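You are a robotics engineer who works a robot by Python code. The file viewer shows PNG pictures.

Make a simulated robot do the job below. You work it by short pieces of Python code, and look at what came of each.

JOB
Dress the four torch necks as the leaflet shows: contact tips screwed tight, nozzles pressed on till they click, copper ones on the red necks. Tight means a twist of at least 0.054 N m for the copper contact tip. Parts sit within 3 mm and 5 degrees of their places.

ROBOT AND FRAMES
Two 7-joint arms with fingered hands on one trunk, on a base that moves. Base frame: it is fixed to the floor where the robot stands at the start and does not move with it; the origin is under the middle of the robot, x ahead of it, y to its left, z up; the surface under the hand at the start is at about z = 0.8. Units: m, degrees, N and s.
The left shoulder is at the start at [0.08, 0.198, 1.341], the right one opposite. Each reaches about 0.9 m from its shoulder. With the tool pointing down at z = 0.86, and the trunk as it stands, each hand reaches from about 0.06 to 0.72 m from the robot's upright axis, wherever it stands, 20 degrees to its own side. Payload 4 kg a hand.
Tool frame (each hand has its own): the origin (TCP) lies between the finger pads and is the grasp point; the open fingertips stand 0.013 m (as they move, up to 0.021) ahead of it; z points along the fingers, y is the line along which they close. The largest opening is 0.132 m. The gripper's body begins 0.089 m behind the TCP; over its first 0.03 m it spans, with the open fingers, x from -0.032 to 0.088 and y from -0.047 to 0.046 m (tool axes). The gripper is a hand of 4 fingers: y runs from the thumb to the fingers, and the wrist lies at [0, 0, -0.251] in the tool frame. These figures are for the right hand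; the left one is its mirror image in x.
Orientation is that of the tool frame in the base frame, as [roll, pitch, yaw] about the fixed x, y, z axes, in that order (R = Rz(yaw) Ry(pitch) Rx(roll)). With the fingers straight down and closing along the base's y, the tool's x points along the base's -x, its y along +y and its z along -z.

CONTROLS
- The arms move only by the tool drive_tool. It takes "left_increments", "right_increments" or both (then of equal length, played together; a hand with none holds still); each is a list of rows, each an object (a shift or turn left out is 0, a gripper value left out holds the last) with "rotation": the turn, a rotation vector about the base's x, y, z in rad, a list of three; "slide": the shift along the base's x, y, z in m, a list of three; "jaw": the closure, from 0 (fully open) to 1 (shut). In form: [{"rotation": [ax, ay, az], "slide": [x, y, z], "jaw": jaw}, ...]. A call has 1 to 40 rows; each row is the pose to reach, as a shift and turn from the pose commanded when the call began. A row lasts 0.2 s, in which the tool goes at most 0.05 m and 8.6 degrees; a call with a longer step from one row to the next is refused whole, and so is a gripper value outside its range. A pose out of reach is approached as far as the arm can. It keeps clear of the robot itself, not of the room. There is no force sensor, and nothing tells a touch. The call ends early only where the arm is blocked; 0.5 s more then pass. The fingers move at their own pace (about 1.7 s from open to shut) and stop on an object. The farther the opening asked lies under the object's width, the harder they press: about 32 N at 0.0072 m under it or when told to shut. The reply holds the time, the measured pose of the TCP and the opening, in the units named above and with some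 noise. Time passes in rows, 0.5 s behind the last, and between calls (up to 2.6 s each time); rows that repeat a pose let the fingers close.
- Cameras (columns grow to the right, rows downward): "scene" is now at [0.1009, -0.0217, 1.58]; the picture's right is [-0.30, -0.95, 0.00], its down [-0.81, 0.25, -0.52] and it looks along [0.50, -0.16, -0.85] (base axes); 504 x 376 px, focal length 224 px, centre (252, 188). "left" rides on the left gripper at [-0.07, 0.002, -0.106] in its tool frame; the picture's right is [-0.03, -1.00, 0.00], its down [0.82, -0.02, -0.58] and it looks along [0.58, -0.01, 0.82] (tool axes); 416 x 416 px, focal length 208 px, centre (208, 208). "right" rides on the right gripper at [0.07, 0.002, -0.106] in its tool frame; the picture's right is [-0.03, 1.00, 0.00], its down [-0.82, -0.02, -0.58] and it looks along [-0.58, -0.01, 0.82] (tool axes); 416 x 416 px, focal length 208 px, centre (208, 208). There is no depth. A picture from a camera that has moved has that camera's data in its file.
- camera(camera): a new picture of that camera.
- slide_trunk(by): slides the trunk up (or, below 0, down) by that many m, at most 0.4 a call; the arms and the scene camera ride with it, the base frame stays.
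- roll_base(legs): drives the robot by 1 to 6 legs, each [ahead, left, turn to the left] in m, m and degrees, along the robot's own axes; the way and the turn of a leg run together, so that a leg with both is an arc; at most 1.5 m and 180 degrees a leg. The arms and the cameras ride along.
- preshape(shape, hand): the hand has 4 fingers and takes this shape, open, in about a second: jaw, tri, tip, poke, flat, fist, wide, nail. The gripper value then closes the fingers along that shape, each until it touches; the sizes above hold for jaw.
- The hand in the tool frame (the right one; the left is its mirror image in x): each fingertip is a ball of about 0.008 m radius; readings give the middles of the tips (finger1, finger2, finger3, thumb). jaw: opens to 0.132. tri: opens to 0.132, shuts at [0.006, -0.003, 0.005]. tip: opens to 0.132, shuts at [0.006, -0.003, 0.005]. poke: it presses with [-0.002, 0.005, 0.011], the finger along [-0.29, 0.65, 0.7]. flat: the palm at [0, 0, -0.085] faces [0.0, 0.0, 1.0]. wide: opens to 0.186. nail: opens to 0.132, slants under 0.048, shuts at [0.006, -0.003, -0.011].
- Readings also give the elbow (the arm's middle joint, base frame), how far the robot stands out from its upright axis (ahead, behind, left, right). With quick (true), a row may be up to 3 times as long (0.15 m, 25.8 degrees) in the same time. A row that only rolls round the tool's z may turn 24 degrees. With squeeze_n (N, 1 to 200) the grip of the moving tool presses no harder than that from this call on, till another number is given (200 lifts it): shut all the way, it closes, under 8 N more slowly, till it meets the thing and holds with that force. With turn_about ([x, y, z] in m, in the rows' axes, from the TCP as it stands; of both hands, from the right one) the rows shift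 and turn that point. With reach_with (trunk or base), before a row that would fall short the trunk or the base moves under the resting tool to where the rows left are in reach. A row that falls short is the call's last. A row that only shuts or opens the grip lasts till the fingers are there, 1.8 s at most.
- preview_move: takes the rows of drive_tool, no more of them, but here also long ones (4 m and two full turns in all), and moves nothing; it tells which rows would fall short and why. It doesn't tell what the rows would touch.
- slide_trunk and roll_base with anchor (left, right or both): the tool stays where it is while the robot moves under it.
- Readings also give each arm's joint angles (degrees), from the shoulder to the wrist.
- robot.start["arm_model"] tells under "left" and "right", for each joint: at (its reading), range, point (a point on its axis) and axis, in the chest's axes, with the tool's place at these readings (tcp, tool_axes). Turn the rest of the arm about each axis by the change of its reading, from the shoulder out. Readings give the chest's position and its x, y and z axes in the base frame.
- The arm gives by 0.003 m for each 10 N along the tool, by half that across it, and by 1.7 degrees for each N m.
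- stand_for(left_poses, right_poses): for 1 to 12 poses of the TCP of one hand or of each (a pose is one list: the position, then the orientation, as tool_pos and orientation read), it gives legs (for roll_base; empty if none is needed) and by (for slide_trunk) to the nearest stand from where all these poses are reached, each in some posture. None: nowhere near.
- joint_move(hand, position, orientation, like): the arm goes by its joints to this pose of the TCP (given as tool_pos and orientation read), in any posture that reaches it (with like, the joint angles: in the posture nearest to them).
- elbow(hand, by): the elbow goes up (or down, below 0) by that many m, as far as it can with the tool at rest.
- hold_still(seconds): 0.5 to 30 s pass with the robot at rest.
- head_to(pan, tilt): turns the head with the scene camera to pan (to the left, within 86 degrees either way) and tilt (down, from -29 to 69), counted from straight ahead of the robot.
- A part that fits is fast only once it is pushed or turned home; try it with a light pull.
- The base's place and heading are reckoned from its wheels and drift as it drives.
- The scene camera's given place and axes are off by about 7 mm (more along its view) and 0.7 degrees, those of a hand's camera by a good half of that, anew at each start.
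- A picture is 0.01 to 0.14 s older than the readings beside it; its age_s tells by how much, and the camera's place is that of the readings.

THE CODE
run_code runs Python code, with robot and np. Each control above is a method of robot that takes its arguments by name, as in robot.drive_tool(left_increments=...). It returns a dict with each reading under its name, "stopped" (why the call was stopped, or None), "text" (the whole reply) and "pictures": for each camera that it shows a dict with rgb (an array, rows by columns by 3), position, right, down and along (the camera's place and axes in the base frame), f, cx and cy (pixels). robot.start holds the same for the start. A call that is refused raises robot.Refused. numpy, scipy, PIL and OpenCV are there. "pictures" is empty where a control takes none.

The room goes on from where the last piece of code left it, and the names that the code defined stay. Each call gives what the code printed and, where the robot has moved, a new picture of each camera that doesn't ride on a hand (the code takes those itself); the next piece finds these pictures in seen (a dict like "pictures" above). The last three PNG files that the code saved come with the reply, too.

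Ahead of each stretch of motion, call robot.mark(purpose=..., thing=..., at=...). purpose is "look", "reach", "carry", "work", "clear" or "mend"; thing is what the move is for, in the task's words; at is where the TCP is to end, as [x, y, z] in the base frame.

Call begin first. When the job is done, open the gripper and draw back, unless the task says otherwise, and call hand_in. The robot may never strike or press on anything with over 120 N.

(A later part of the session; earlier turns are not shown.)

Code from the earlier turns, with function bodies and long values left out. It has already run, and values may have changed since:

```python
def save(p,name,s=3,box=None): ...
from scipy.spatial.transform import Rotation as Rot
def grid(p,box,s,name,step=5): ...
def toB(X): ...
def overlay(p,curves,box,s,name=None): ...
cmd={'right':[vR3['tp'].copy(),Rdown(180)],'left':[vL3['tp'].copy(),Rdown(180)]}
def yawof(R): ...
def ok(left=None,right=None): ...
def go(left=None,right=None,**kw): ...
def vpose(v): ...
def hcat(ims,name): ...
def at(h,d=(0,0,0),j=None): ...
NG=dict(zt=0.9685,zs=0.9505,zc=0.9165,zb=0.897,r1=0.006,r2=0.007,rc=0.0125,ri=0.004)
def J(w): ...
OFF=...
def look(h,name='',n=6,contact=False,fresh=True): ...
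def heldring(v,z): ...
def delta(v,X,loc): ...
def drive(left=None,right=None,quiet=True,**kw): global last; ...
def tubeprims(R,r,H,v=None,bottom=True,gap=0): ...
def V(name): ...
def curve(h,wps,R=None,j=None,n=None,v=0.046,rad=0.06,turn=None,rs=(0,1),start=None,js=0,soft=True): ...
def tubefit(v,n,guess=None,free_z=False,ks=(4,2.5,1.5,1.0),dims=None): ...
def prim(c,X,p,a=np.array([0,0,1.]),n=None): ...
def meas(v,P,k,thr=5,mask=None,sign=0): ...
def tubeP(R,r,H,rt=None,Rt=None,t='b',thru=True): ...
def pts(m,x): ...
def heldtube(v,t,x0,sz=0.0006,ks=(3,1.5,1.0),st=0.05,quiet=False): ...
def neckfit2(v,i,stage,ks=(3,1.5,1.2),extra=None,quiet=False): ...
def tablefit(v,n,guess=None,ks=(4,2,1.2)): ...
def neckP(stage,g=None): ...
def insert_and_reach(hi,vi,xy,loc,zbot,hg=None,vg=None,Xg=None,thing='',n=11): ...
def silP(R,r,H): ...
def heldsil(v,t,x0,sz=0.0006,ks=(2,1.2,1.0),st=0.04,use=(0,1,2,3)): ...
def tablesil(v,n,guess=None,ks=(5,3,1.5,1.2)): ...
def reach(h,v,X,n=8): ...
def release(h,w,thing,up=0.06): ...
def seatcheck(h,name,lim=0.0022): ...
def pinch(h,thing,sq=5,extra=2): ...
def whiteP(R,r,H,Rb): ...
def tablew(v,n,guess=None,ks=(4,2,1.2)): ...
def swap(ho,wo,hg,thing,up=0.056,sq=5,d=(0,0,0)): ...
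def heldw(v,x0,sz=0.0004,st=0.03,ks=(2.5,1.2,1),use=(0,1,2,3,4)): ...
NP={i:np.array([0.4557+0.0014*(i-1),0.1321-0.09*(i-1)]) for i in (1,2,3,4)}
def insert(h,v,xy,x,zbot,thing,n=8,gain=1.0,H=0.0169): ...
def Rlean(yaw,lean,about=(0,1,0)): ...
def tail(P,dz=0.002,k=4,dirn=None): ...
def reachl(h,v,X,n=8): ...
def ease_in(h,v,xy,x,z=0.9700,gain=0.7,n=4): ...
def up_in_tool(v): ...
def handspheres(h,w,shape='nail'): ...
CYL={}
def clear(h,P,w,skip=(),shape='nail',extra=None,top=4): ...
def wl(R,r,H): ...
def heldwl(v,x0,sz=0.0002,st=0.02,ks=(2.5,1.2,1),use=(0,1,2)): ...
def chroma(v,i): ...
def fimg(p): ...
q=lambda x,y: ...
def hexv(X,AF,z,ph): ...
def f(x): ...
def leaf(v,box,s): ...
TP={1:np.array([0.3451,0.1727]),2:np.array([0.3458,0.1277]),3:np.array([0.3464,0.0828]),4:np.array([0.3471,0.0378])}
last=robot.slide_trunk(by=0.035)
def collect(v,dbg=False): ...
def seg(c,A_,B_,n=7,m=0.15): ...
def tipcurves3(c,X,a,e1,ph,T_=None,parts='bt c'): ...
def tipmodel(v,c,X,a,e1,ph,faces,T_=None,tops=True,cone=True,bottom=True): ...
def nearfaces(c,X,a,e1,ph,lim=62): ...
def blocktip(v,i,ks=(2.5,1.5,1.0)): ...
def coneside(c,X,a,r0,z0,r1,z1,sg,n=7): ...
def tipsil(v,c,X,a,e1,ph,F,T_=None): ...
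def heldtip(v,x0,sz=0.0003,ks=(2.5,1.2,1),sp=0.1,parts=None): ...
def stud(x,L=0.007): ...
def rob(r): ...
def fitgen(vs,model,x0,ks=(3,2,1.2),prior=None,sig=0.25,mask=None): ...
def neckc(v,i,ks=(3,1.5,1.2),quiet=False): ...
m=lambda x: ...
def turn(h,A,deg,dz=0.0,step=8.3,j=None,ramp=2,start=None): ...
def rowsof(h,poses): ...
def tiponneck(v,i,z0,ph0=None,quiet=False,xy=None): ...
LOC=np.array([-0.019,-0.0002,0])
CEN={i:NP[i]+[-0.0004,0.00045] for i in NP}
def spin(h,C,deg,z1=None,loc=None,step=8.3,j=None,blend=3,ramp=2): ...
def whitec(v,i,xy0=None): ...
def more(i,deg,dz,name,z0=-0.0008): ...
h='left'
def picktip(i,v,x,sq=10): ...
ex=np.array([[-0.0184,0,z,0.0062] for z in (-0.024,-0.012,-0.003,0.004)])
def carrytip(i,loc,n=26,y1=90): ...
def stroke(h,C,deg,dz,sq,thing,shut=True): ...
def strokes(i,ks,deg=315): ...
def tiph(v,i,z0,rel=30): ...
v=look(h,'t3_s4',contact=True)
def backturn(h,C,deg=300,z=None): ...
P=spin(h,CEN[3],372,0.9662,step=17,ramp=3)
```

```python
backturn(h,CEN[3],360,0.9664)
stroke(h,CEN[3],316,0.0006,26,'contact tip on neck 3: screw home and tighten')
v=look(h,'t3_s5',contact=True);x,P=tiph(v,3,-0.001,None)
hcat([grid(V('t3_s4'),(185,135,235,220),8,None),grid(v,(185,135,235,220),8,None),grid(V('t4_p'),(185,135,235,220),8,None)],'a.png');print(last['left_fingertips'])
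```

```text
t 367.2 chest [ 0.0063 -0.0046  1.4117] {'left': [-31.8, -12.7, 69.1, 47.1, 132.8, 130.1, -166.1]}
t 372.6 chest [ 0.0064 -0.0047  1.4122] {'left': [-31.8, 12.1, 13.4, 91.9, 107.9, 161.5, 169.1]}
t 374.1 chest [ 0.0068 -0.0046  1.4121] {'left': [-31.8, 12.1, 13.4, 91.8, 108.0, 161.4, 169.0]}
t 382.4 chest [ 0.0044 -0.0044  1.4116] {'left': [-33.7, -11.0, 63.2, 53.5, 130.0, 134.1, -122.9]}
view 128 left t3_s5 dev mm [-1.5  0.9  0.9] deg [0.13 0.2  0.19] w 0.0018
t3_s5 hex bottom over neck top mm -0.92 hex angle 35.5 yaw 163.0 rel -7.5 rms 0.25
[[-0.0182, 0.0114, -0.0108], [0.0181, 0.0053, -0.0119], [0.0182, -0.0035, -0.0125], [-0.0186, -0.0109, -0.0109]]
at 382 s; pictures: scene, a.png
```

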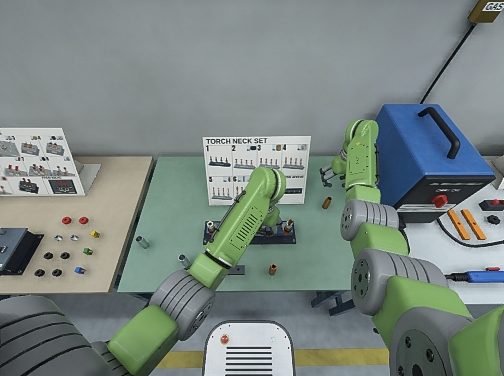

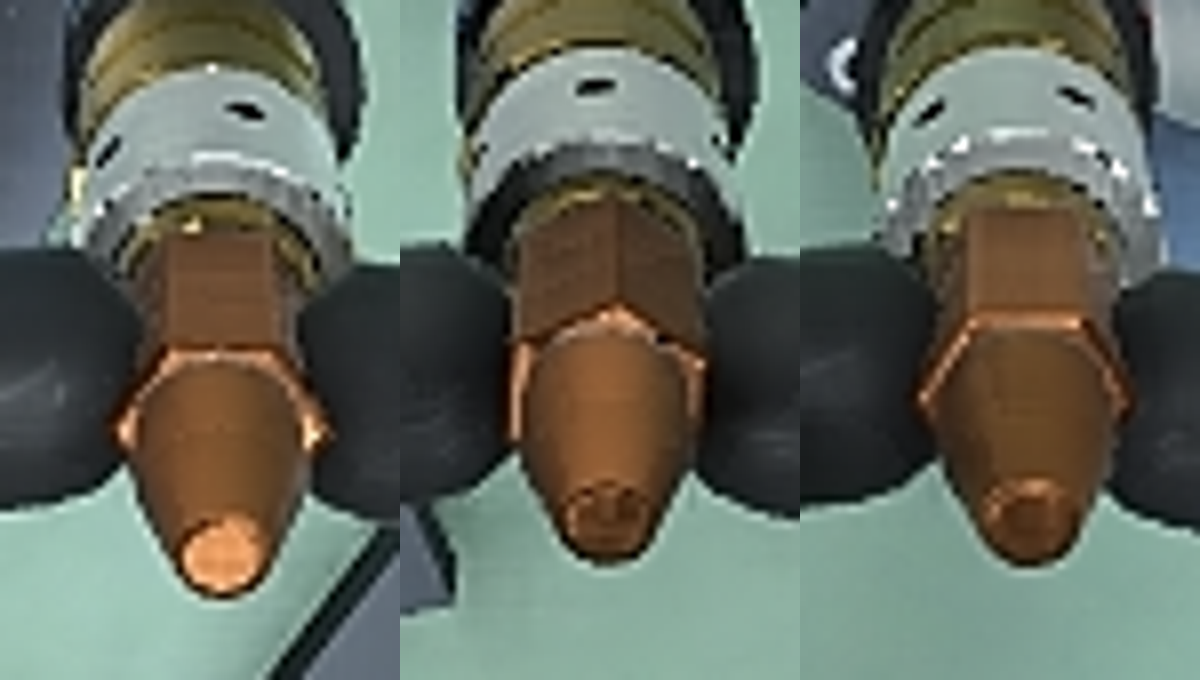

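```python
def more(i,deg,dz,name,z0=-0.001):
    P=spin('left',CEN[i],-deg,cmd['left'][0][2]-dz)
    robot.mark(purpose="work",thing=f"contact tip on neck {i}: tighten",at=toB(P[-1][0]).tolist())
    go(left=P)
    v=look('left',name,contact=True);x,P=tiph(v,i,z0,None);print(last['left_fingertips']);return v
v=more(3,20,0,'t3_s6')
hcat([grid(V('t3_s5'),(185,135,235,220),8,None),grid(v,(185,135,235,220),8,None)],'a.png')
```

```text
t 383.9 chest [ 0.0047 -0.004   1.4116] {'left': [-32.7, -13.8, 69.5, 47.8, 132.9, 130.2, -141.2]}
view 129 left t3_s6 dev mm [-2.2  1.   0.5] deg [-0.11  0.23  0.08] w 0.0018
t3_s6 hex bottom over neck top mm -1.54 hex angle 4.8 yaw 143.0 rel -18.2 rms 0.44
[[-0.0182, 0.0114, -0.0108], [0.0181, 0.0053, -0.0119], [0.0182, -0.0035, -0.0125], [-0.0199, -0.0111, -0.0111]]
at 384 s; pictures: scene, a.png
```

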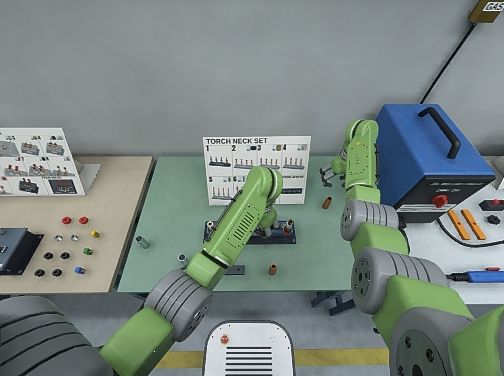

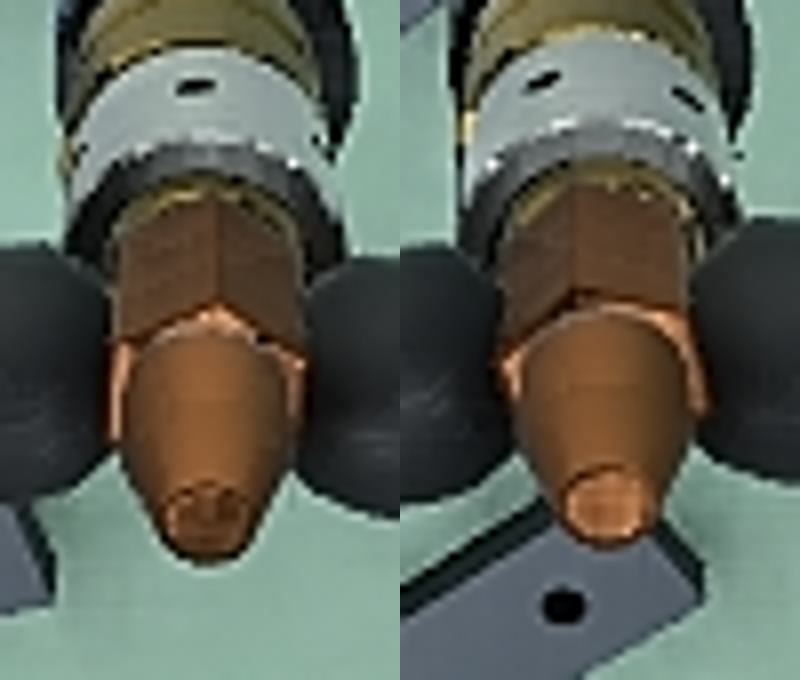

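```python
CYL['tip3']=(NP[3],0.0066,0.967,0.9975)
def totip(i,y1,n=26):
    loc=np.array([-0.0186,-0.0001,-0.011]);R0_=cmd[h][1];X0=cmd[h][0]+OFF[h][0]+R0_@loc;X1=np.r_[TP[i],0.8635];deg=(y1-yawof(R0_))%360
    Q=curve(h,[X0+[0,0,0.055],np.r_[X1[:2]+[0.005,-0.01],1.02],X1],rad=[0.02,0.07],n=n,start=(X0,R0_),soft=False)
    k=np.arange(n);w=np.clip(np.minimum(k-1.3,n-0.8-k)/2.5,0,1);s=np.cumsum(w)/w.sum();print('deg',deg,'max step',np.diff(s).max()*deg)
    out=[]
    for (X,_,_),u in zip(Q,s):
        R=Rot.from_rotvec([0,0,np.radians(deg*u)]).as_matrix()@R0_;out.append((X-R@loc-OFF[h][0],R,None))
    return out
for y1,n in ((270,22),(330,28)):
    P=totip(2,y1,n);P2=P+[(P[-1][0]-[0,0,0.04],P[-1][1],None)]
    clear(h,P2,0.022,top=7);print(ok(left=P2))
```

```text
deg 126.99999999999994 max step 7.298850574712645
clear left [('block', np.float64(1.7), 22), ('tip3', np.float64(3.6), 2), ('t2', np.float64(3.9), 22), ('stack3', np.float64(5.0), 0), ('table', np.float64(13.8), 22), ('stack2', np.float64(24.0), 0), ('col1', np.float64(27.5), 20)]
True
deg 186.99999999999994 max step 7.991452991453002
clear left [('block', np.float64(1.7), 28), ('tip3', np.float64(3.6), 3), ('t2', np.float64(3.9), 28), ('stack3', np.float64(4.7), 0), ('t1', np.float64(6.0), 28), ('table', np.float64(13.8), 28), ('col1', np.float64(15.6), 23)]
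True
at 384 s; pictures: scene
```

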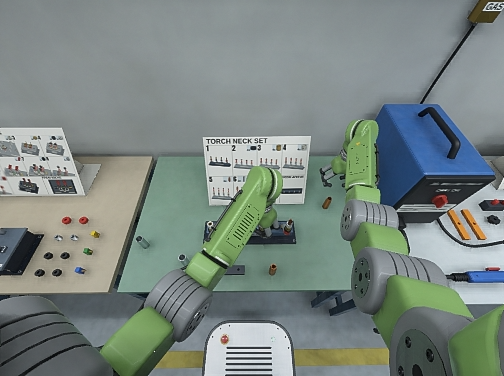

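```python
P=totip(2,270,22)
release(h,0.022,'contact tip on neck 3',0.05)
robot.mark(purpose="reach",thing="contact tip for neck 2",at=toB(P[-1][0]-[0,0,0.04]).tolist())
go(left=P)
v=look(h,'t2 hover');x,Pp=blocktip(v,2)
overlay(v,[Pp],(140,60,280,230),5,'a.png')
```

```text
deg 126.99999999999994 max step 7.298850574712645
t 385.4 chest [ 0.006  -0.0037  1.4119] {'left': [-32.8, -13.7, 69.6, 47.6, 133.0, 130.1, -141.1]}
t 390.8 chest [ 0.004  -0.0035  1.4126] {'left': [-18.2, -30.2, 35.5, 91.9, 139.3, 119.4, -22.2]}
view 130 left t2 hover dev mm [-0.5 -0.2  0.1] deg [ 0.02 -0.11  0.21] w 0.022
tip 2 [346.29 128.36 813.2 ] ph 0.1 rms 0.35 in tool [-19.3   -0.86  39.4 ]
at 391 s; pictures: scene, a.png
```

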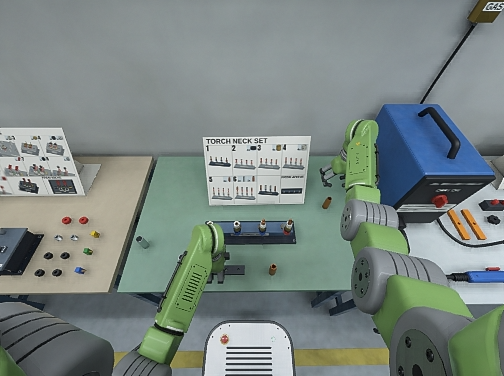

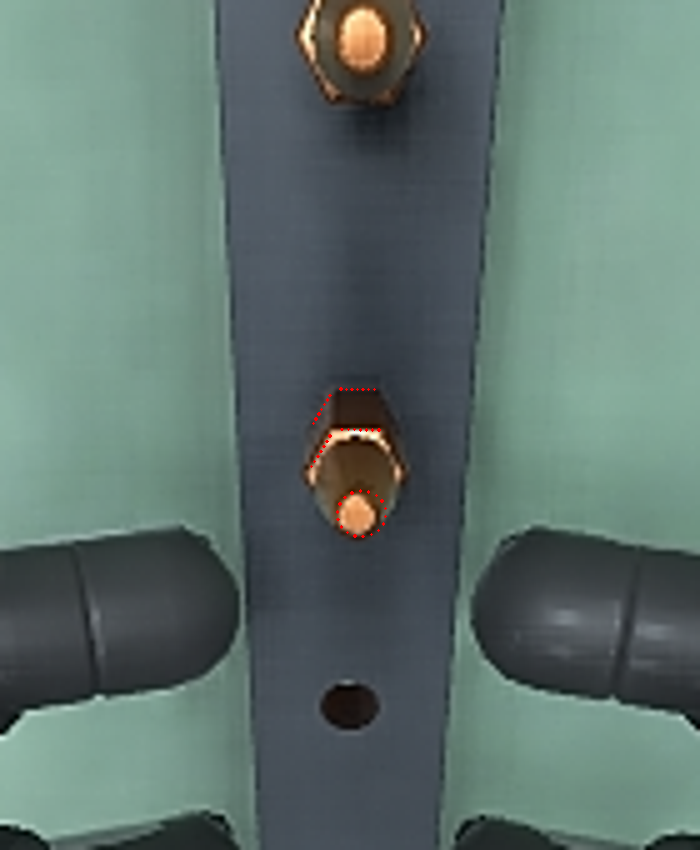

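```python
def down(v,x,i):
    d=delta(v,np.r_[x[:2],0.8237],np.array([-0.0183,-0.0003,-0.011]));p=cmd[h][0];print('d',(d*1000).round(1))
    go(left=curve(h,[p+np.r_[d[:2],-0.012],p+d],n=7))
    v=look(h,f't{i} at');x,Pp=blocktip(v,i);return v,x,Pp
v,x,Pp=down(v,x,2)
overlay(v,[Pp],(160,130,260,230),7,'a.png')
```

```text
d [  0.7   1.1 -39.9]
t 392.4 chest [ 0.0039 -0.0035  1.4126] {'left': [-18.1, -26.9, 29.8, 87.8, 144.3, 110.1, -17.4]}
view 131 left t2 at dev mm [-0.7 -0.3 -0.8] deg [ 0.01 -0.1   0.18] w 0.022
tip 2 [346.05 128.56 813.19] ph -0.6 rms 0.49 in tool [-18.53  -0.11  -1.03]
at 392 s; pictures: scene, a.png
```

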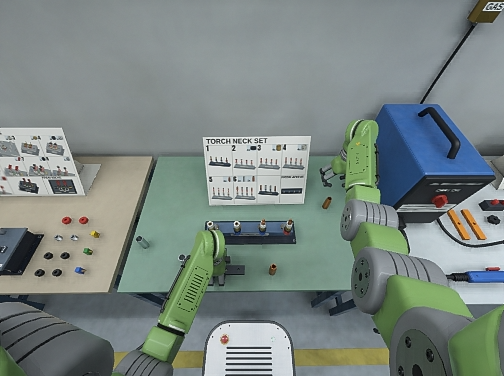

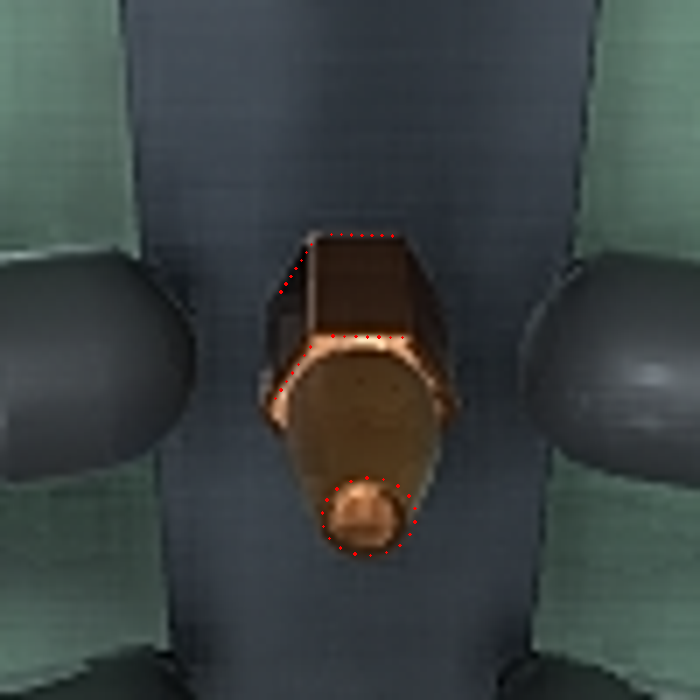

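```python
v,x,Pp=picktip(2,v,x)
overlay(v,[Pp],(160,130,260,230),7,'a.png')
P=carrytip(2,np.array([-0.0186,-0.0002,-0.001]),n=30,y1=100)
print(clear(h,P,0.011,extra=ex,skip=('t2','block','table','stack2')));print(ok(left=P))
print(ok(left=P+[(P[-1][0]-[0,0,0.012],P[-1][1],None)]))
```

```text
shift [ 0.01 -0.06  0.  ]
t 394.0 chest [ 0.004  -0.0036  1.4126] {'left': [-18.0, -27.0, 29.9, 87.9, 144.2, 110.2, -17.5]}
gap 0.0229 [[-0.0182, 0.0101, -0.0113], [0.0179, 0.0058, -0.0128], [0.0181, -0.0055, -0.0118], [-0.0179, -0.0128, -0.0109]]
view 132 left t2 grip dev mm [-0.7  0.2 -0.3] deg [-0.05 -0.11  0.18] w 0.0038
tip 2 [345.93 128.18 813.2 ] ph 1.0 rms 0.28 in tool [-17.78  -0.32  -0.91]
max step 7.624398073836282
clear left [('col1', np.float64(21.5), 6), ('stack1', np.float64(22.2), 7), ('t1', np.float64(31.2), 3), ('col2', np.float64(41.3), 29)]
0.02146151553116124
True
True
at 394 s; pictures: scene, a.png
```

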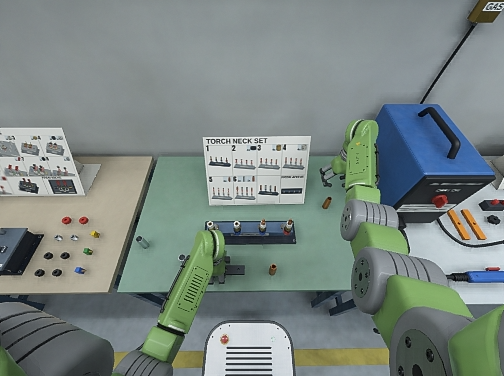

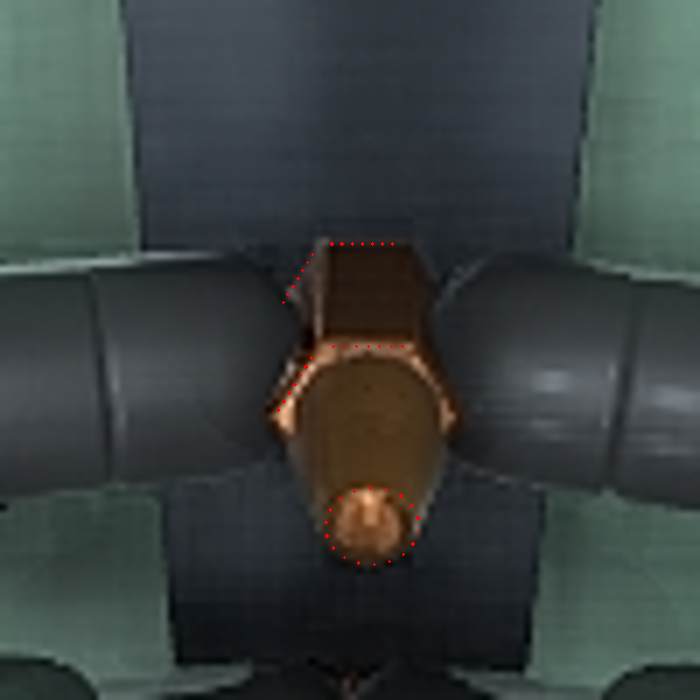

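```python
robot.mark(purpose="carry",thing="contact tip for neck 2",at=toB(P[-1][0]).tolist())
go(left=P);CYL.pop('t2')
v=look(h,'n2 hover t');x,Pp=heldtip(v,[-0.018,-0.0002,-0.001,0,0,np.radians(30)]);xy,Pn=neckc(v,2)
print('d',(delta(v,np.r_[xy,NG['zt']],stud(x))*1000).round(2))
overlay(v,[Pp,Pn],(160,90,260,230),6,'a.png')
```

```text
t 400.5 chest [ 0.0061 -0.0043  1.4138] {'left': [-20.0, -2.8, 33.2, 88.1, 104.6, 165.1, 134.5]}
view 133 left n2 hover t dev mm [ 0.9 -0.8 -0.1] deg [ 0.05  0.07 -0.17] w 0.0037
tip in tool [-18.8   -0.69  -0.81] tilt [1.7 1. ] hex 33.7 rms 0.33
neck 2 vs map [0.   1.67] rms 0.1 in tool [-16.48  -0.3   11.93]
d [ 0.07  2.6  -5.73]
at 400 s; pictures: scene, a.png
```

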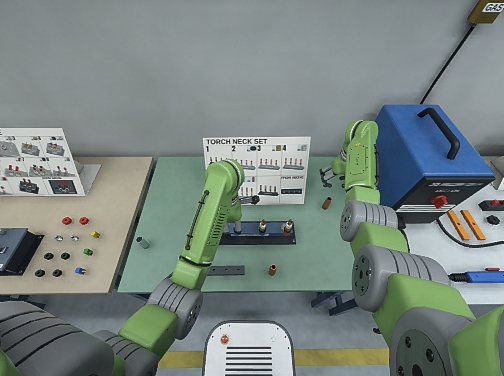

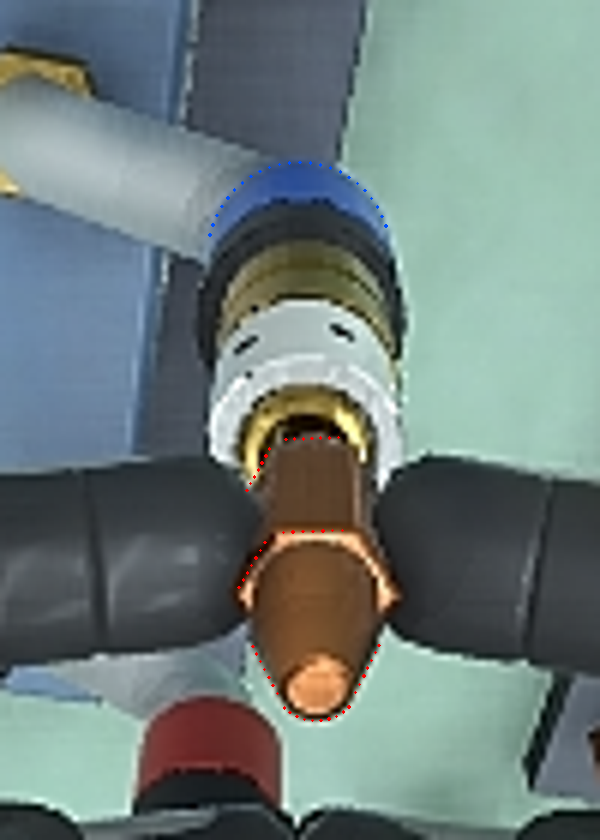

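```python
def mouth(i,v,x,xy):
    d=delta(v,np.r_[xy,NG['zt']+0.0012],stud(x));d[:2]*=0.8
    robot.mark(purpose="carry",thing=f"contact tip for neck {i}",at=toB(cmd[h][0]+d-[0,0,0.0048]).tolist())
    go(left=curve(h,[cmd[h][0]+d],n=4,soft=False))
    v=look(h,f'n{i} t mouth');x,Pp=heldtip(v,x);xy,Pn=neckc(v,i)
    print('d',(delta(v,np.r_[xy,NG['zt']],stud(x))*1000).round(2))
    hcat([overlay(v,[Pp,Pn],(170,100,250,220),6),grid(V('n3 t mouth'),(170,100,250,220),6,None)],'a.png');return v,x,xy
v,x,xy=mouth(2,v,x,xy)
```

```text
t 401.4 chest [ 0.006  -0.0042  1.4137] {'left': [-19.7, -2.0, 30.8, 89.4, 106.0, 163.6, 135.6]}
view 134 left n2 t mouth dev mm [ 0.5 -1.4  0. ] deg [ 0.01  0.14 -0.15] w 0.0037
tip in tool [-18.53  -0.72  -0.49] tilt [1.7 1. ] hex 30.0 rms 0.42
neck 2 vs map [-0.32  1.05] rms 0.12 in tool [-18.75  -0.85   7.45]
d [-0.01 -0.01 -0.94]
at 401 s; pictures: scene, a.png
```

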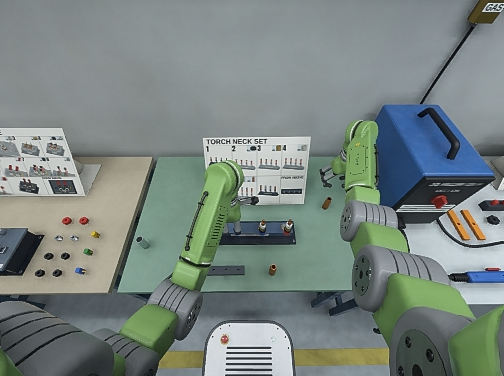

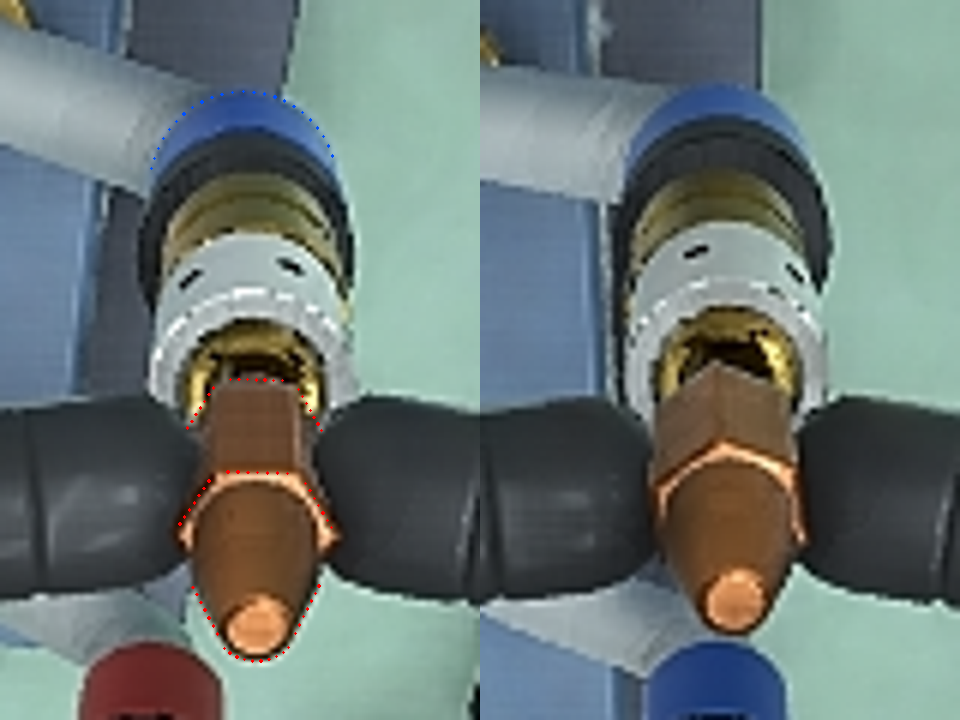

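```python
def lowerin(i,v,x,xy):
    d=delta(v,np.r_[xy,NG['zt']-0.0036],stud(x));d[:2]*=0.8;p=cmd[h][0];print(d)
    go(left=[(p+np.r_[d[:2]*a,d[2]*b],cmd[h][1],None) for a,b in ((1,0.15),(1,0.4),(1,0.7),(1,0.9),(1,1))])
    v=look(h,f'n{i} t in',contact=True);x,Pp=heldtip(v,x);xy,Pn=neckc(v,i)
    print('d',(delta(v,np.r_[xy,NG['zt']],stud(x))*1000).round(2),cmd[h][0],'centre off',((cmd[h][0]+OFF[h][0]+cmd[h][1]@LOC)[:2]-CEN[i])*1000);_=tiph(v,i,0.0035)
    hcat([overlay(v,[Pp,Pn],(170,100,250,220),6),grid(V('n3 t in'),(170,100,250,220),6,None)],'a.png');return v,x,xy
v,x,xy=lowerin(2,v,x,xy)
```

```text
[-0.     -0.     -0.0045]
t 402.5 chest [ 0.0059 -0.0044  1.4138] {'left': [-19.8, -1.3, 28.8, 90.3, 107.2, 162.3, 136.8]}
view 135 left n2 t in dev mm [-0.1 -1.1  0.2] deg [-0.02  0.1  -0.16] w 0.0031
tip in tool [-18.61  -0.87  -0.29] tilt [2.  0.5] hex 30.9 rms 0.27
neck 2 vs map [-0.77  0.92] rms 0.1 in tool [-18.49  -0.85   3.08]
d [0.02 0.37 3.63] [0.4552 0.0637 0.9696] centre off [0.5179 1.227 ]
n2 t in hex bottom over neck top mm 4.04 hex angle 13.0 yaw 100.0 rel -27.0 rms 0.24
at 403 s; pictures: scene, a.png
```

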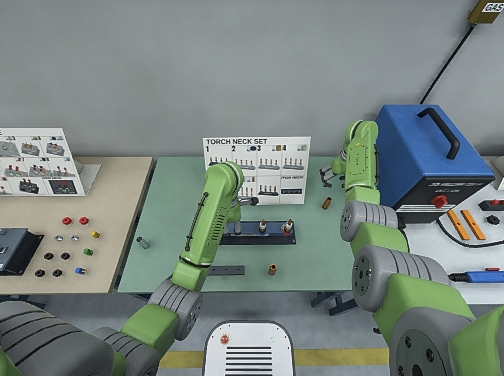

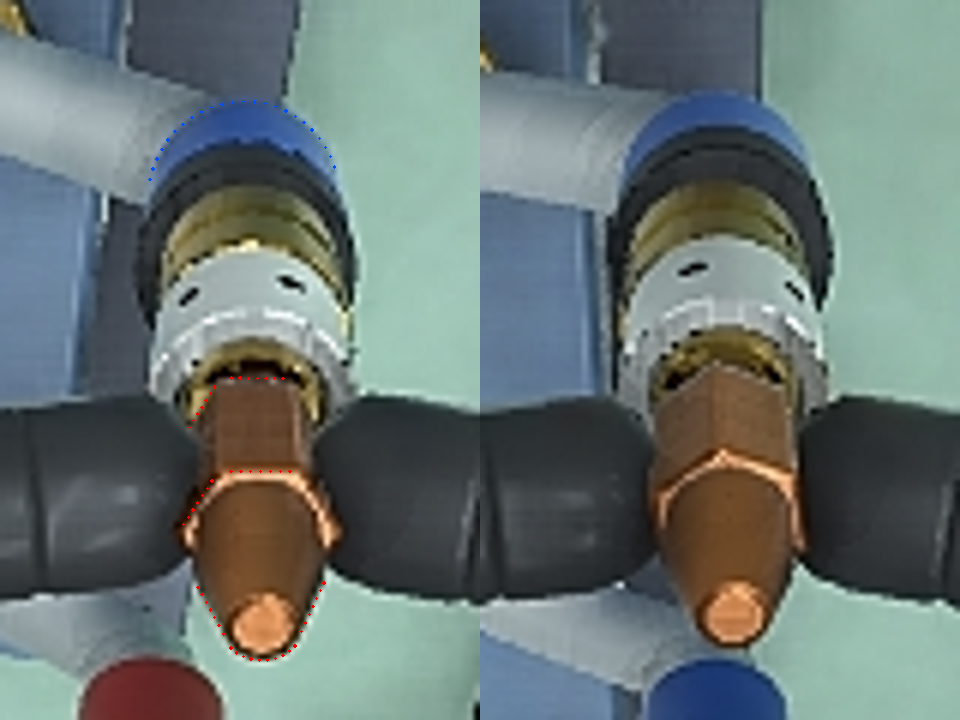

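```python
CEN[2]=CEN[2]+[0.0002,0.0004]
stroke(h,CEN[2],316,0.0018,20,'contact tip on neck 2: screw in',shut=False)
v=look(h,'t2_s1',contact=True);x,P=tiph(v,2,0.0026);print(last['left_fingertips'],cmd[h][0])
hcat([grid(V(n),(180,135,240,220),8,None) for n in ('n2 t in','t2_s1','t3_a')],'a.png')
```

```text
t 411.0 chest [ 0.0062 -0.0029  1.414 ] {'left': [-21.4, -27.6, 79.9, 50.4, 134.1, 128.3, -150.7]}
view 136 left t2_s1 dev mm [0.4 0.1 2. ] deg [-0.24 -0.05 -0.21] w 0.0026
t2_s1 hex bottom over neck top mm 2.53 hex angle 2.7 yaw 144.0 rel -21.3 rms 0.63
[[-0.0179, 0.0107, -0.0101], [0.0177, 0.0046, -0.0124], [0.0179, -0.0045, -0.013], [-0.0188, -0.0109, -0.0114]] [0.4427 0.0555 0.9678]
at 411 s; pictures: scene, a.png
```

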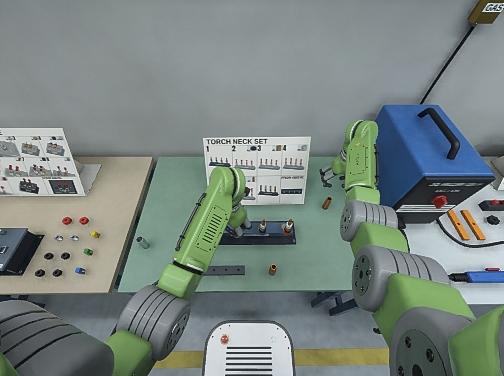

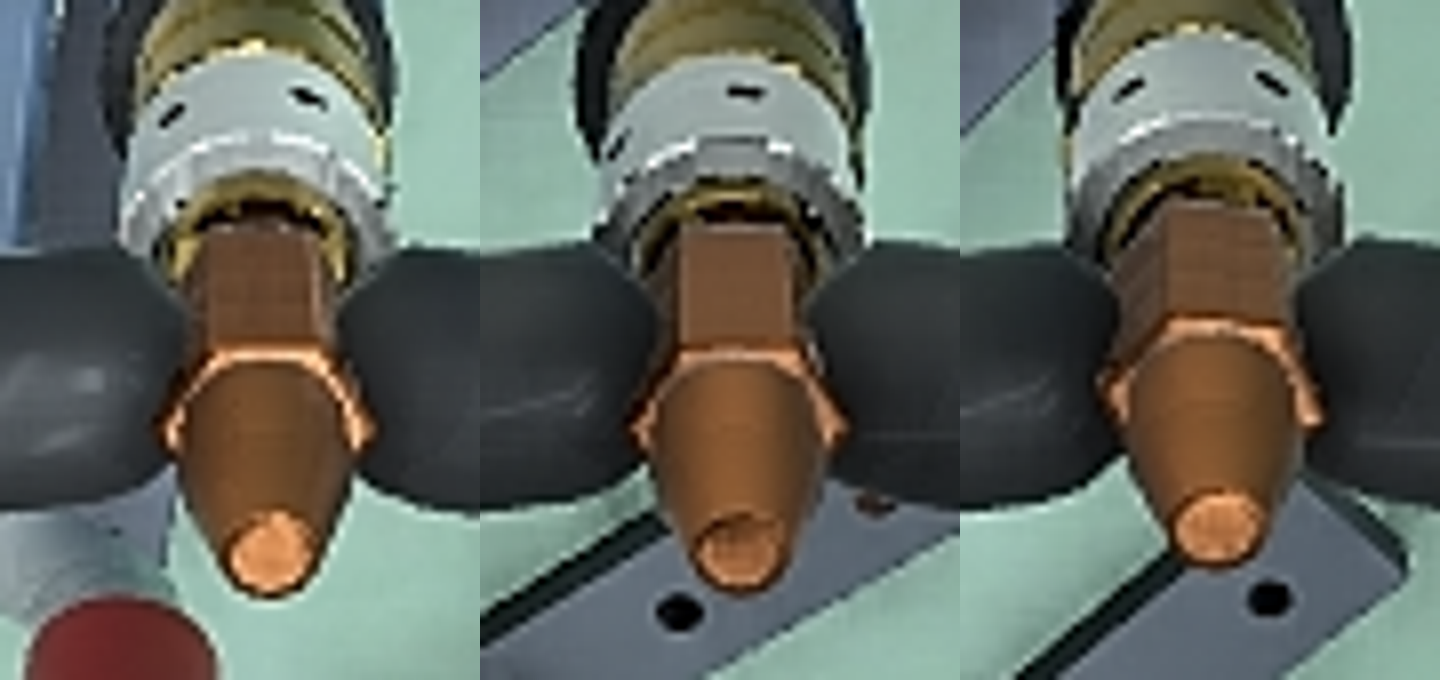

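```python
def strokes(i,ks,degs):
    for k,deg in zip(ks,degs):
        backturn(h,CEN[i],300,0.9683-0.0005*(k-1))
        stroke(h,CEN[i],deg,0.0008,20,f'contact tip on neck {i}: screw in')
        v=look(h,f't{i}_s{k}',contact=True);x,P=tiph(v,i,0.0035-0.0009*k)
        if np.linalg.norm((v['tp']-cmd[h][0]-OFF[h][0])[:2])>0.0028: print('odd');break
    return v
v=strokes(2,(2,3),(300,300))
hcat([grid(V(n),(185,135,235,220),8,None) for n in ('t2_s1','t2_s2','t2_s3','t3_s3')],'a.png')
```

```text
t 412.4 chest [ 0.0051 -0.0044  1.4151] {'left': [-21.5, -27.4, 79.8, 50.3, 134.2, 128.4, -150.6]}
t 417.0 chest [ 0.0054 -0.0045  1.4151] {'left': [-19.4, 1.1, 25.0, 91.7, 107.3, 162.4, 120.8]}
t 418.6 chest [ 0.0056 -0.0043  1.4151] {'left': [-19.4, 1.1, 25.0, 91.7, 107.4, 162.2, 120.7]}
t 426.7 chest [ 0.0051 -0.0045  1.4144] {'left': [-21.4, -25.9, 76.0, 53.8, 132.6, 130.8, -152.2]}
view 137 left t2_s2 dev mm [ 0.1 -0.3  0.5] deg [-0.29  0.18 -0.16] w 0.0023
t2_s2 hex bottom over neck top mm 1.46 hex angle 57.6 yaw 144.0 rel -26.4 rms 0.42
t 428.1 chest [ 0.0061 -0.0031  1.4138] {'left': [-21.4, -26.0, 76.1, 53.9, 132.6, 130.9, -152.2]}
t 432.7 chest [ 0.0064 -0.0031  1.4138] {'left': [-19.5, 3.2, 21.1, 94.0, 105.3, 164.5, 118.9]}
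t 434.4 chest [ 0.0056 -0.0036  1.4132] {'left': [-19.5, 3.2, 21.1, 94.0, 105.4, 164.3, 118.8]}
t 442.3 chest [ 0.0059 -0.0031  1.4131] {'left': [-21.5, -24.9, 73.6, 56.0, 131.3, 132.4, -152.9]}
view 138 left t2_s3 dev mm [-0.2 -0.1 -0.2] deg [-0.04  0.15  0.07] w 0.002
t2_s3 hex bottom over neck top mm 0.06 hex angle 58.6 yaw 144.0 rel -25.4 rms 0.42
at 442 s; pictures: scene, a.png
```

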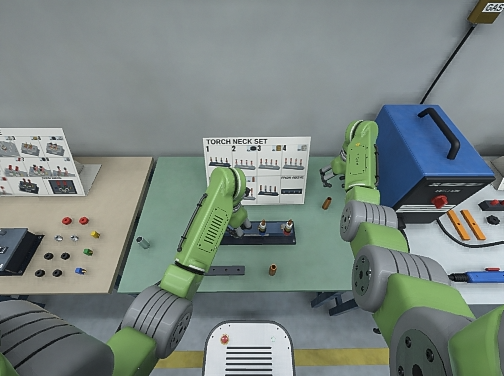

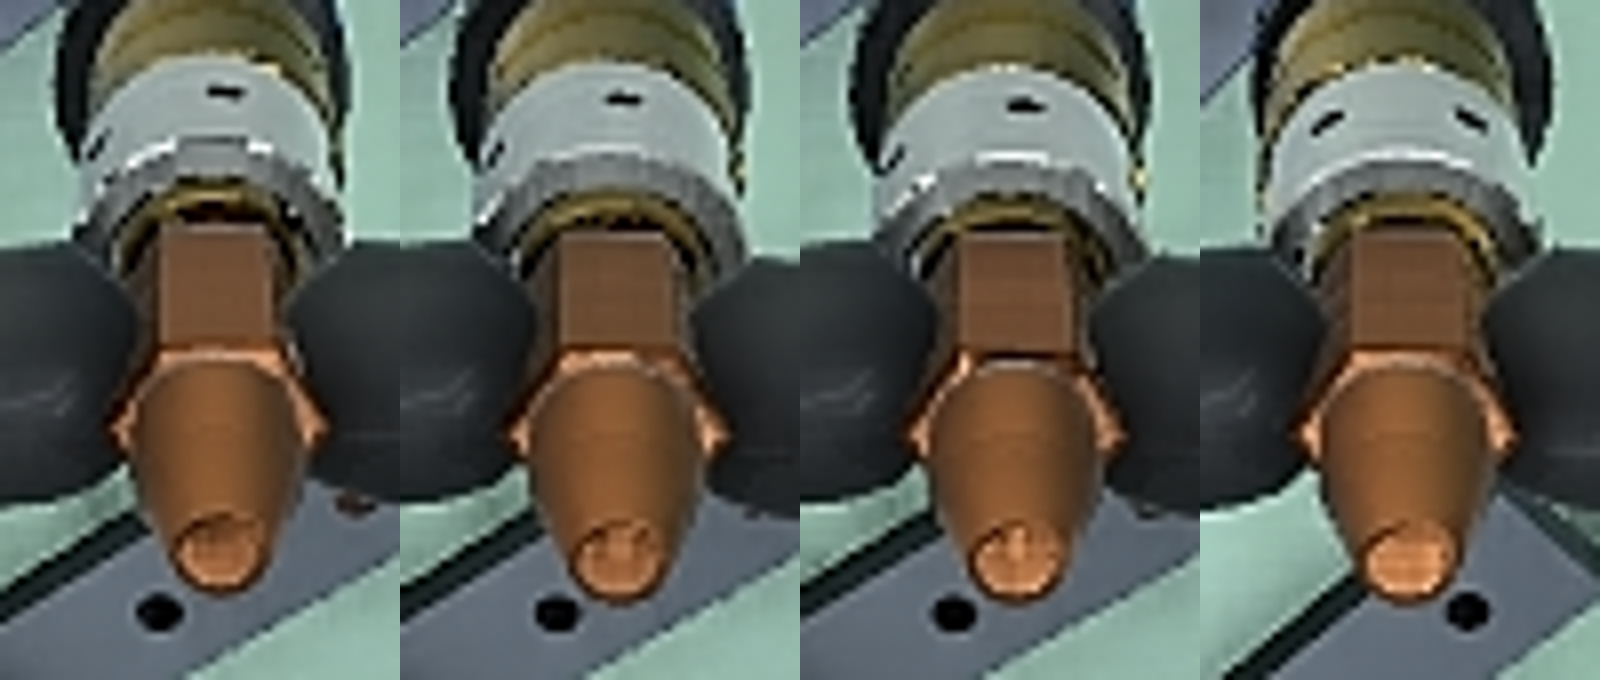

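```python
v=strokes(2,(4,),(312,))
backturn(h,CEN[2],360,0.9664)
stroke(h,CEN[2],316,0.0006,26,'contact tip on neck 2: screw home and tighten')
v=look(h,'t2_s5',contact=True);x,P=tiph(v,2,-0.001,None)
hcat([grid(V('t2_s4'),(185,135,235,220),8,None),grid(v,(185,135,235,220),8,None),grid(V('t3_s6'),(185,135,235,220),8,None)],'a.png');print(last['left_fingertips'])
```

```text
t 443.7 chest [ 0.0053 -0.0041  1.414 ] {'left': [-21.5, -24.9, 73.6, 56.0, 131.4, 132.5, -152.9]}
t 448.2 chest [ 0.0057 -0.0042  1.414 ] {'left': [-19.7, 4.0, 19.2, 95.3, 104.4, 165.3, 118.2]}
t 449.7 chest [ 0.0067 -0.0041  1.4137] {'left': [-19.7, 4.0, 19.2, 95.2, 104.4, 165.2, 118.2]}
t 458.0 chest [ 0.0064 -0.0037  1.4138] {'left': [-21.0, -24.7, 73.8, 55.2, 131.7, 131.7, -165.0]}
view 139 left t2_s4 dev mm [ 0.9 -0.6 -0.7] deg [0.08 0.27 0.15] w 0.0019
t2_s4 hex bottom over neck top mm -0.25 hex angle 39.4 yaw 132.0 rel 27.4 rms 0.43
t 459.4 chest [ 0.0066 -0.0045  1.4153] {'left': [-21.0, -24.7, 73.8, 55.2, 131.8, 131.8, -165.0]}
t 464.9 chest [ 0.007  -0.0045  1.4153] {'left': [-20.8, -1.0, 25.2, 94.1, 105.0, 165.1, 167.8]}
t 466.4 chest [ 0.0072 -0.0045  1.4152] {'left': [-20.8, -1.1, 25.4, 94.0, 104.9, 165.2, 167.6]}
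t 474.8 chest [ 0.0009 -0.0034  1.4139] {'left': [-23.1, -26.4, 75.6, 54.4, 132.8, 130.7, -118.4]}
view 140 left t2_s5 dev mm [-7.1 -1.3 -0.8] deg [-0.23  0.31 -0.04] w 0.0008
t2_s5 hex bottom over neck top mm -0.94 hex angle 10.8 yaw 176.0 rel 14.8 rms 0.36
[[-0.0184, 0.0106, -0.0112], [0.0181, 0.0049, -0.0134], [0.0177, -0.005, -0.0137], [-0.0183, -0.0085, -0.0106]]
at 475 s; pictures: scene, a.png
```

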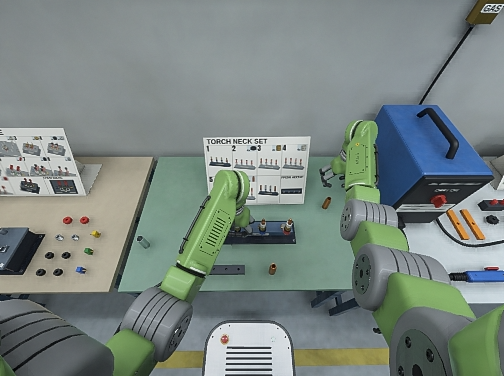

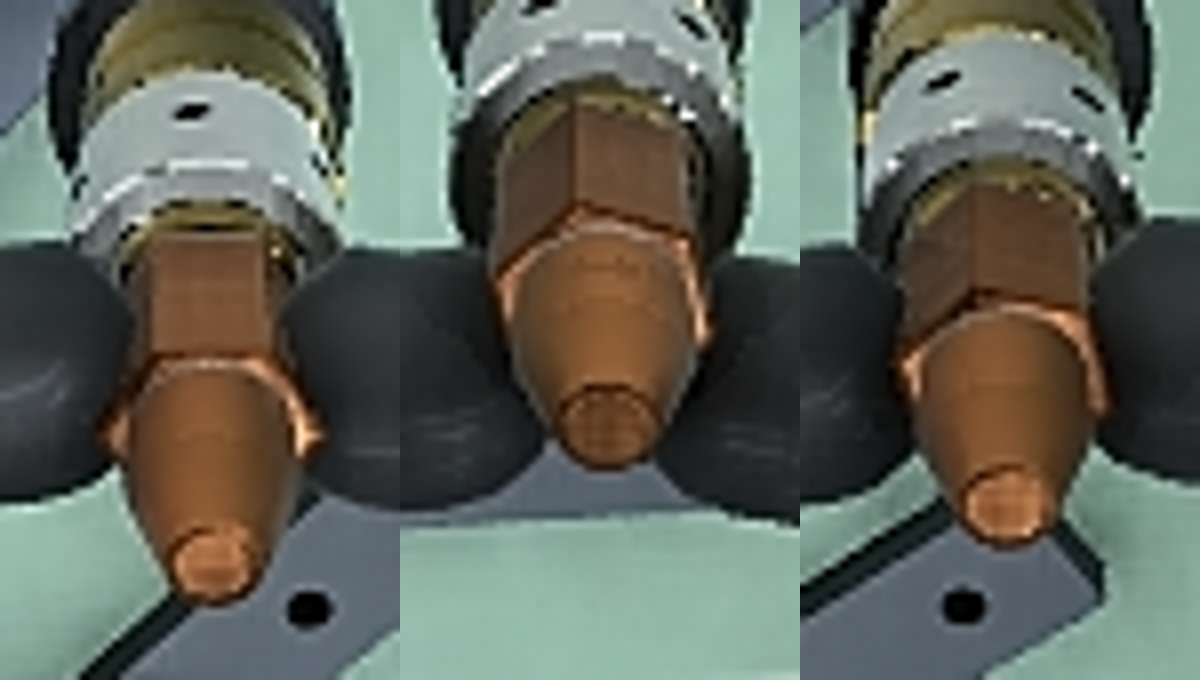

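```python
CYL['tip2']=(NP[2],0.0066,0.967,0.9975)
release(h,0.022,'contact tip on neck 2',0.05)
v=look(h,'t2_open');x,P=tiph(v,2,-0.001,None);xy,_=neckc(v,2)
hcat([grid(V('t2_s5'),(170,100,250,220),6,None),grid(v,(170,100,250,220),6,None)],'a.png')
P=totip(1,270,20);P2=P+[(P[-1][0]-[0,0,0.04],P[-1][1],None)]
clear(h,P2,0.022,top=7);print(ok(left=P2))
```

```text
t 476.5 chest [ 0.0056 -0.0036  1.4142] {'left': [-23.0, -25.9, 75.5, 54.3, 132.8, 130.4, -118.3]}
view 141 left t2_open dev mm [-0.  -0.4 -1.1] deg [-0.18  0.07 -0.1 ] w 0.0222
t2_open hex bottom over neck top mm -1.13 hex angle 8.8 yaw 176.0 rel 12.8 rms 0.39
neck 2 vs map [-0.54  1.15] rms 0.1 in tool [-18.63   0.35  -1.52]
deg 93.99999999999997 max step 6.103896103896115
clear left [('block', np.float64(1.7), 20), ('tip2', np.float64(2.9), 2), ('t1', np.float64(3.9), 20), ('stack2', np.float64(4.6), 0), ('table', np.float64(13.8), 20), ('tip3', np.float64(23.7), 0), ('col1', np.float64(28.1), 19)]
True
at 477 s; pictures: scene, a.png
```

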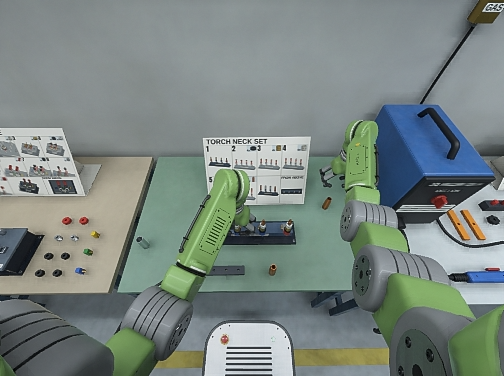

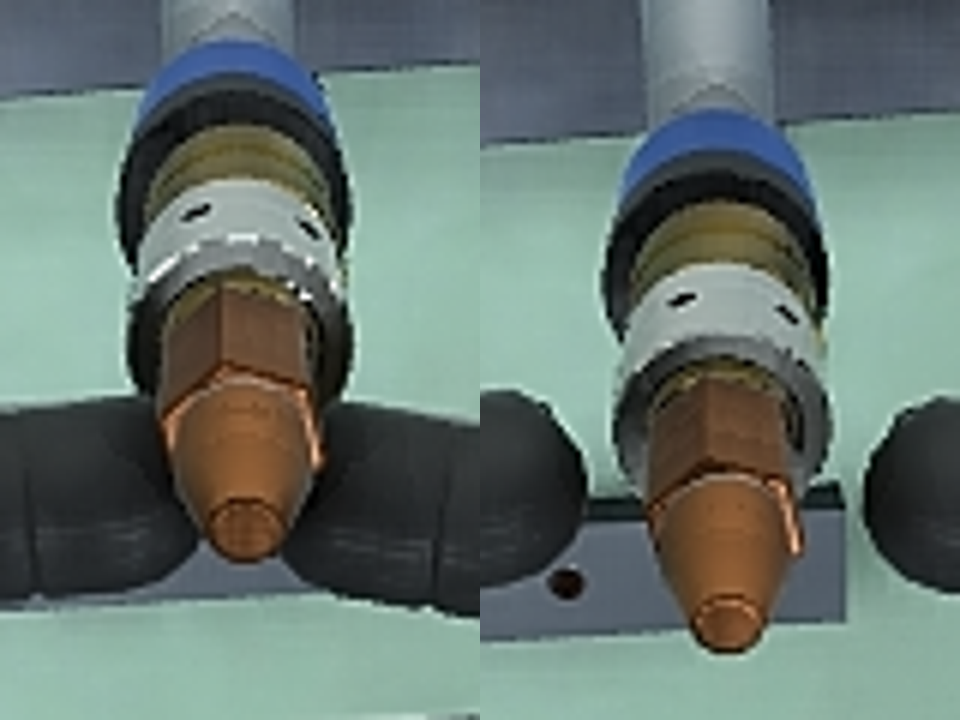

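```python
robot.mark(purpose="reach",thing="contact tip for neck 1",at=toB(P[-1][0]-[0,0,0.04]).tolist())
go(left=P)
v=look(h,'t1 hover');x,Pp=blocktip(v,1)
save(v,'b.png',2)
overlay(v,[Pp],(140,60,280,230),5,'a.png')
```

```text
t 481.0 chest [ 0.0054 -0.0044  1.415 ] {'left': [-9.0, -37.9, 46.3, 85.0, 142.1, 114.2, -28.6]}
view 142 left t1 hover dev mm [-0.2 -1.  -1.4] deg [0.06 0.09 0.15] w 0.0222
tip 1 [345.81 173.1  813.2 ] ph 0.6 rms 0.32 in tool [-19.49  -0.95  38.58]
at 481 s; pictures: scene, b.png, a.png
```

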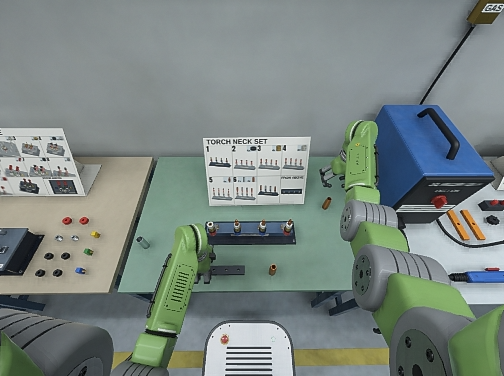

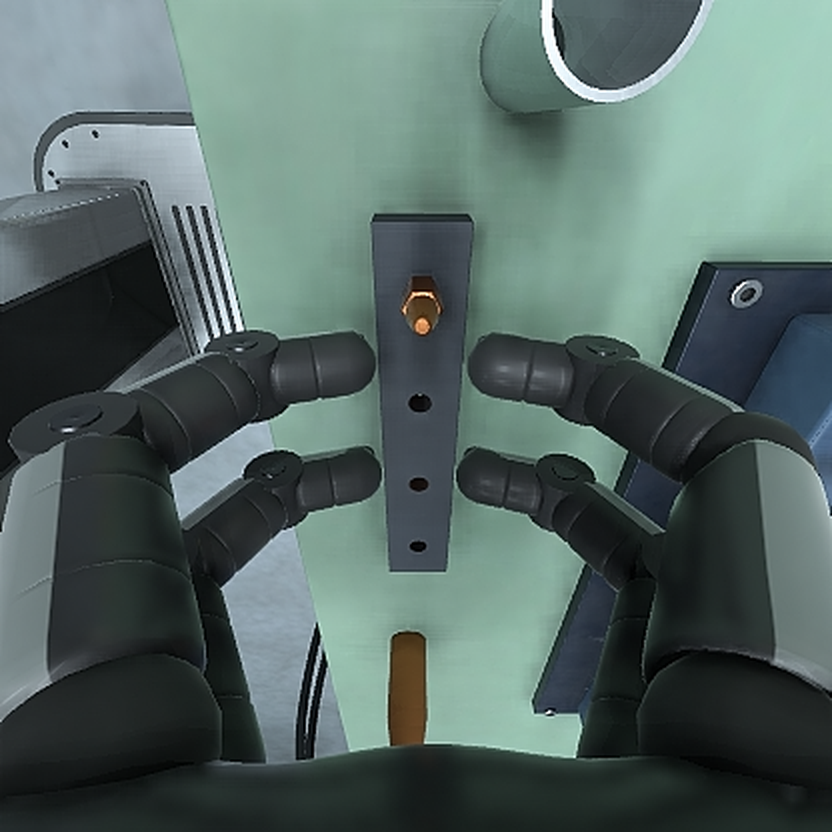

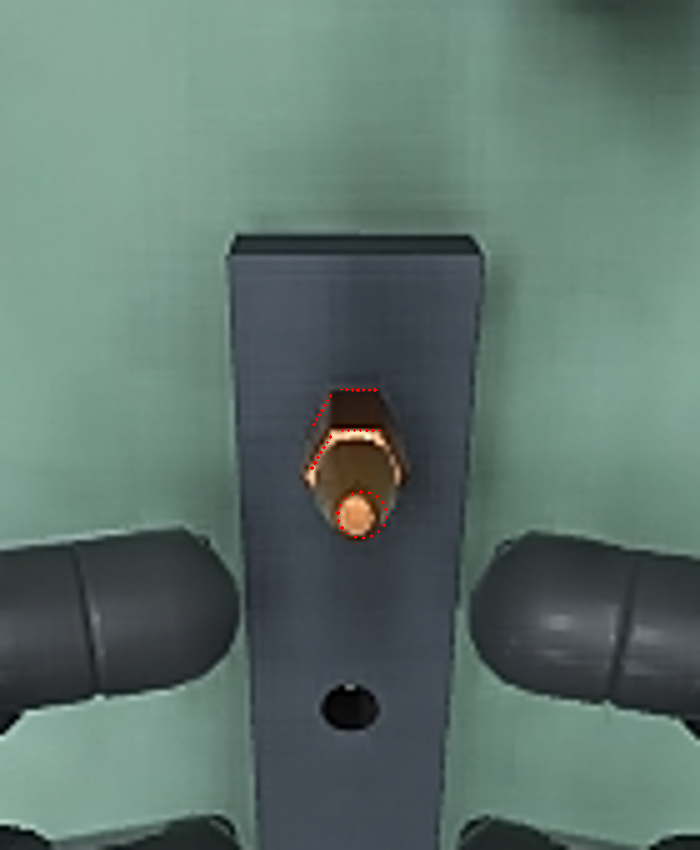

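```python
v,x,Pp=down(v,x,1)
overlay(v,[Pp],(160,130,260,230),7,'a.png')
```

```text
d [  0.7   1.3 -39.1]
t 482.7 chest [ 0.0054 -0.0044  1.415 ] {'left': [-8.8, -34.3, 40.8, 81.4, 146.1, 106.3, -24.9]}
view 143 left t1 at dev mm [-1.4 -1.7 -0.2] deg [ 0.11  0.09 -0.01] w 0.0222
tip 1 [345.15 173.28 813.21] ph 0.5 rms 0.42 in tool [-18.81  -0.3    0.14]
at 483 s; pictures: scene, a.png
```

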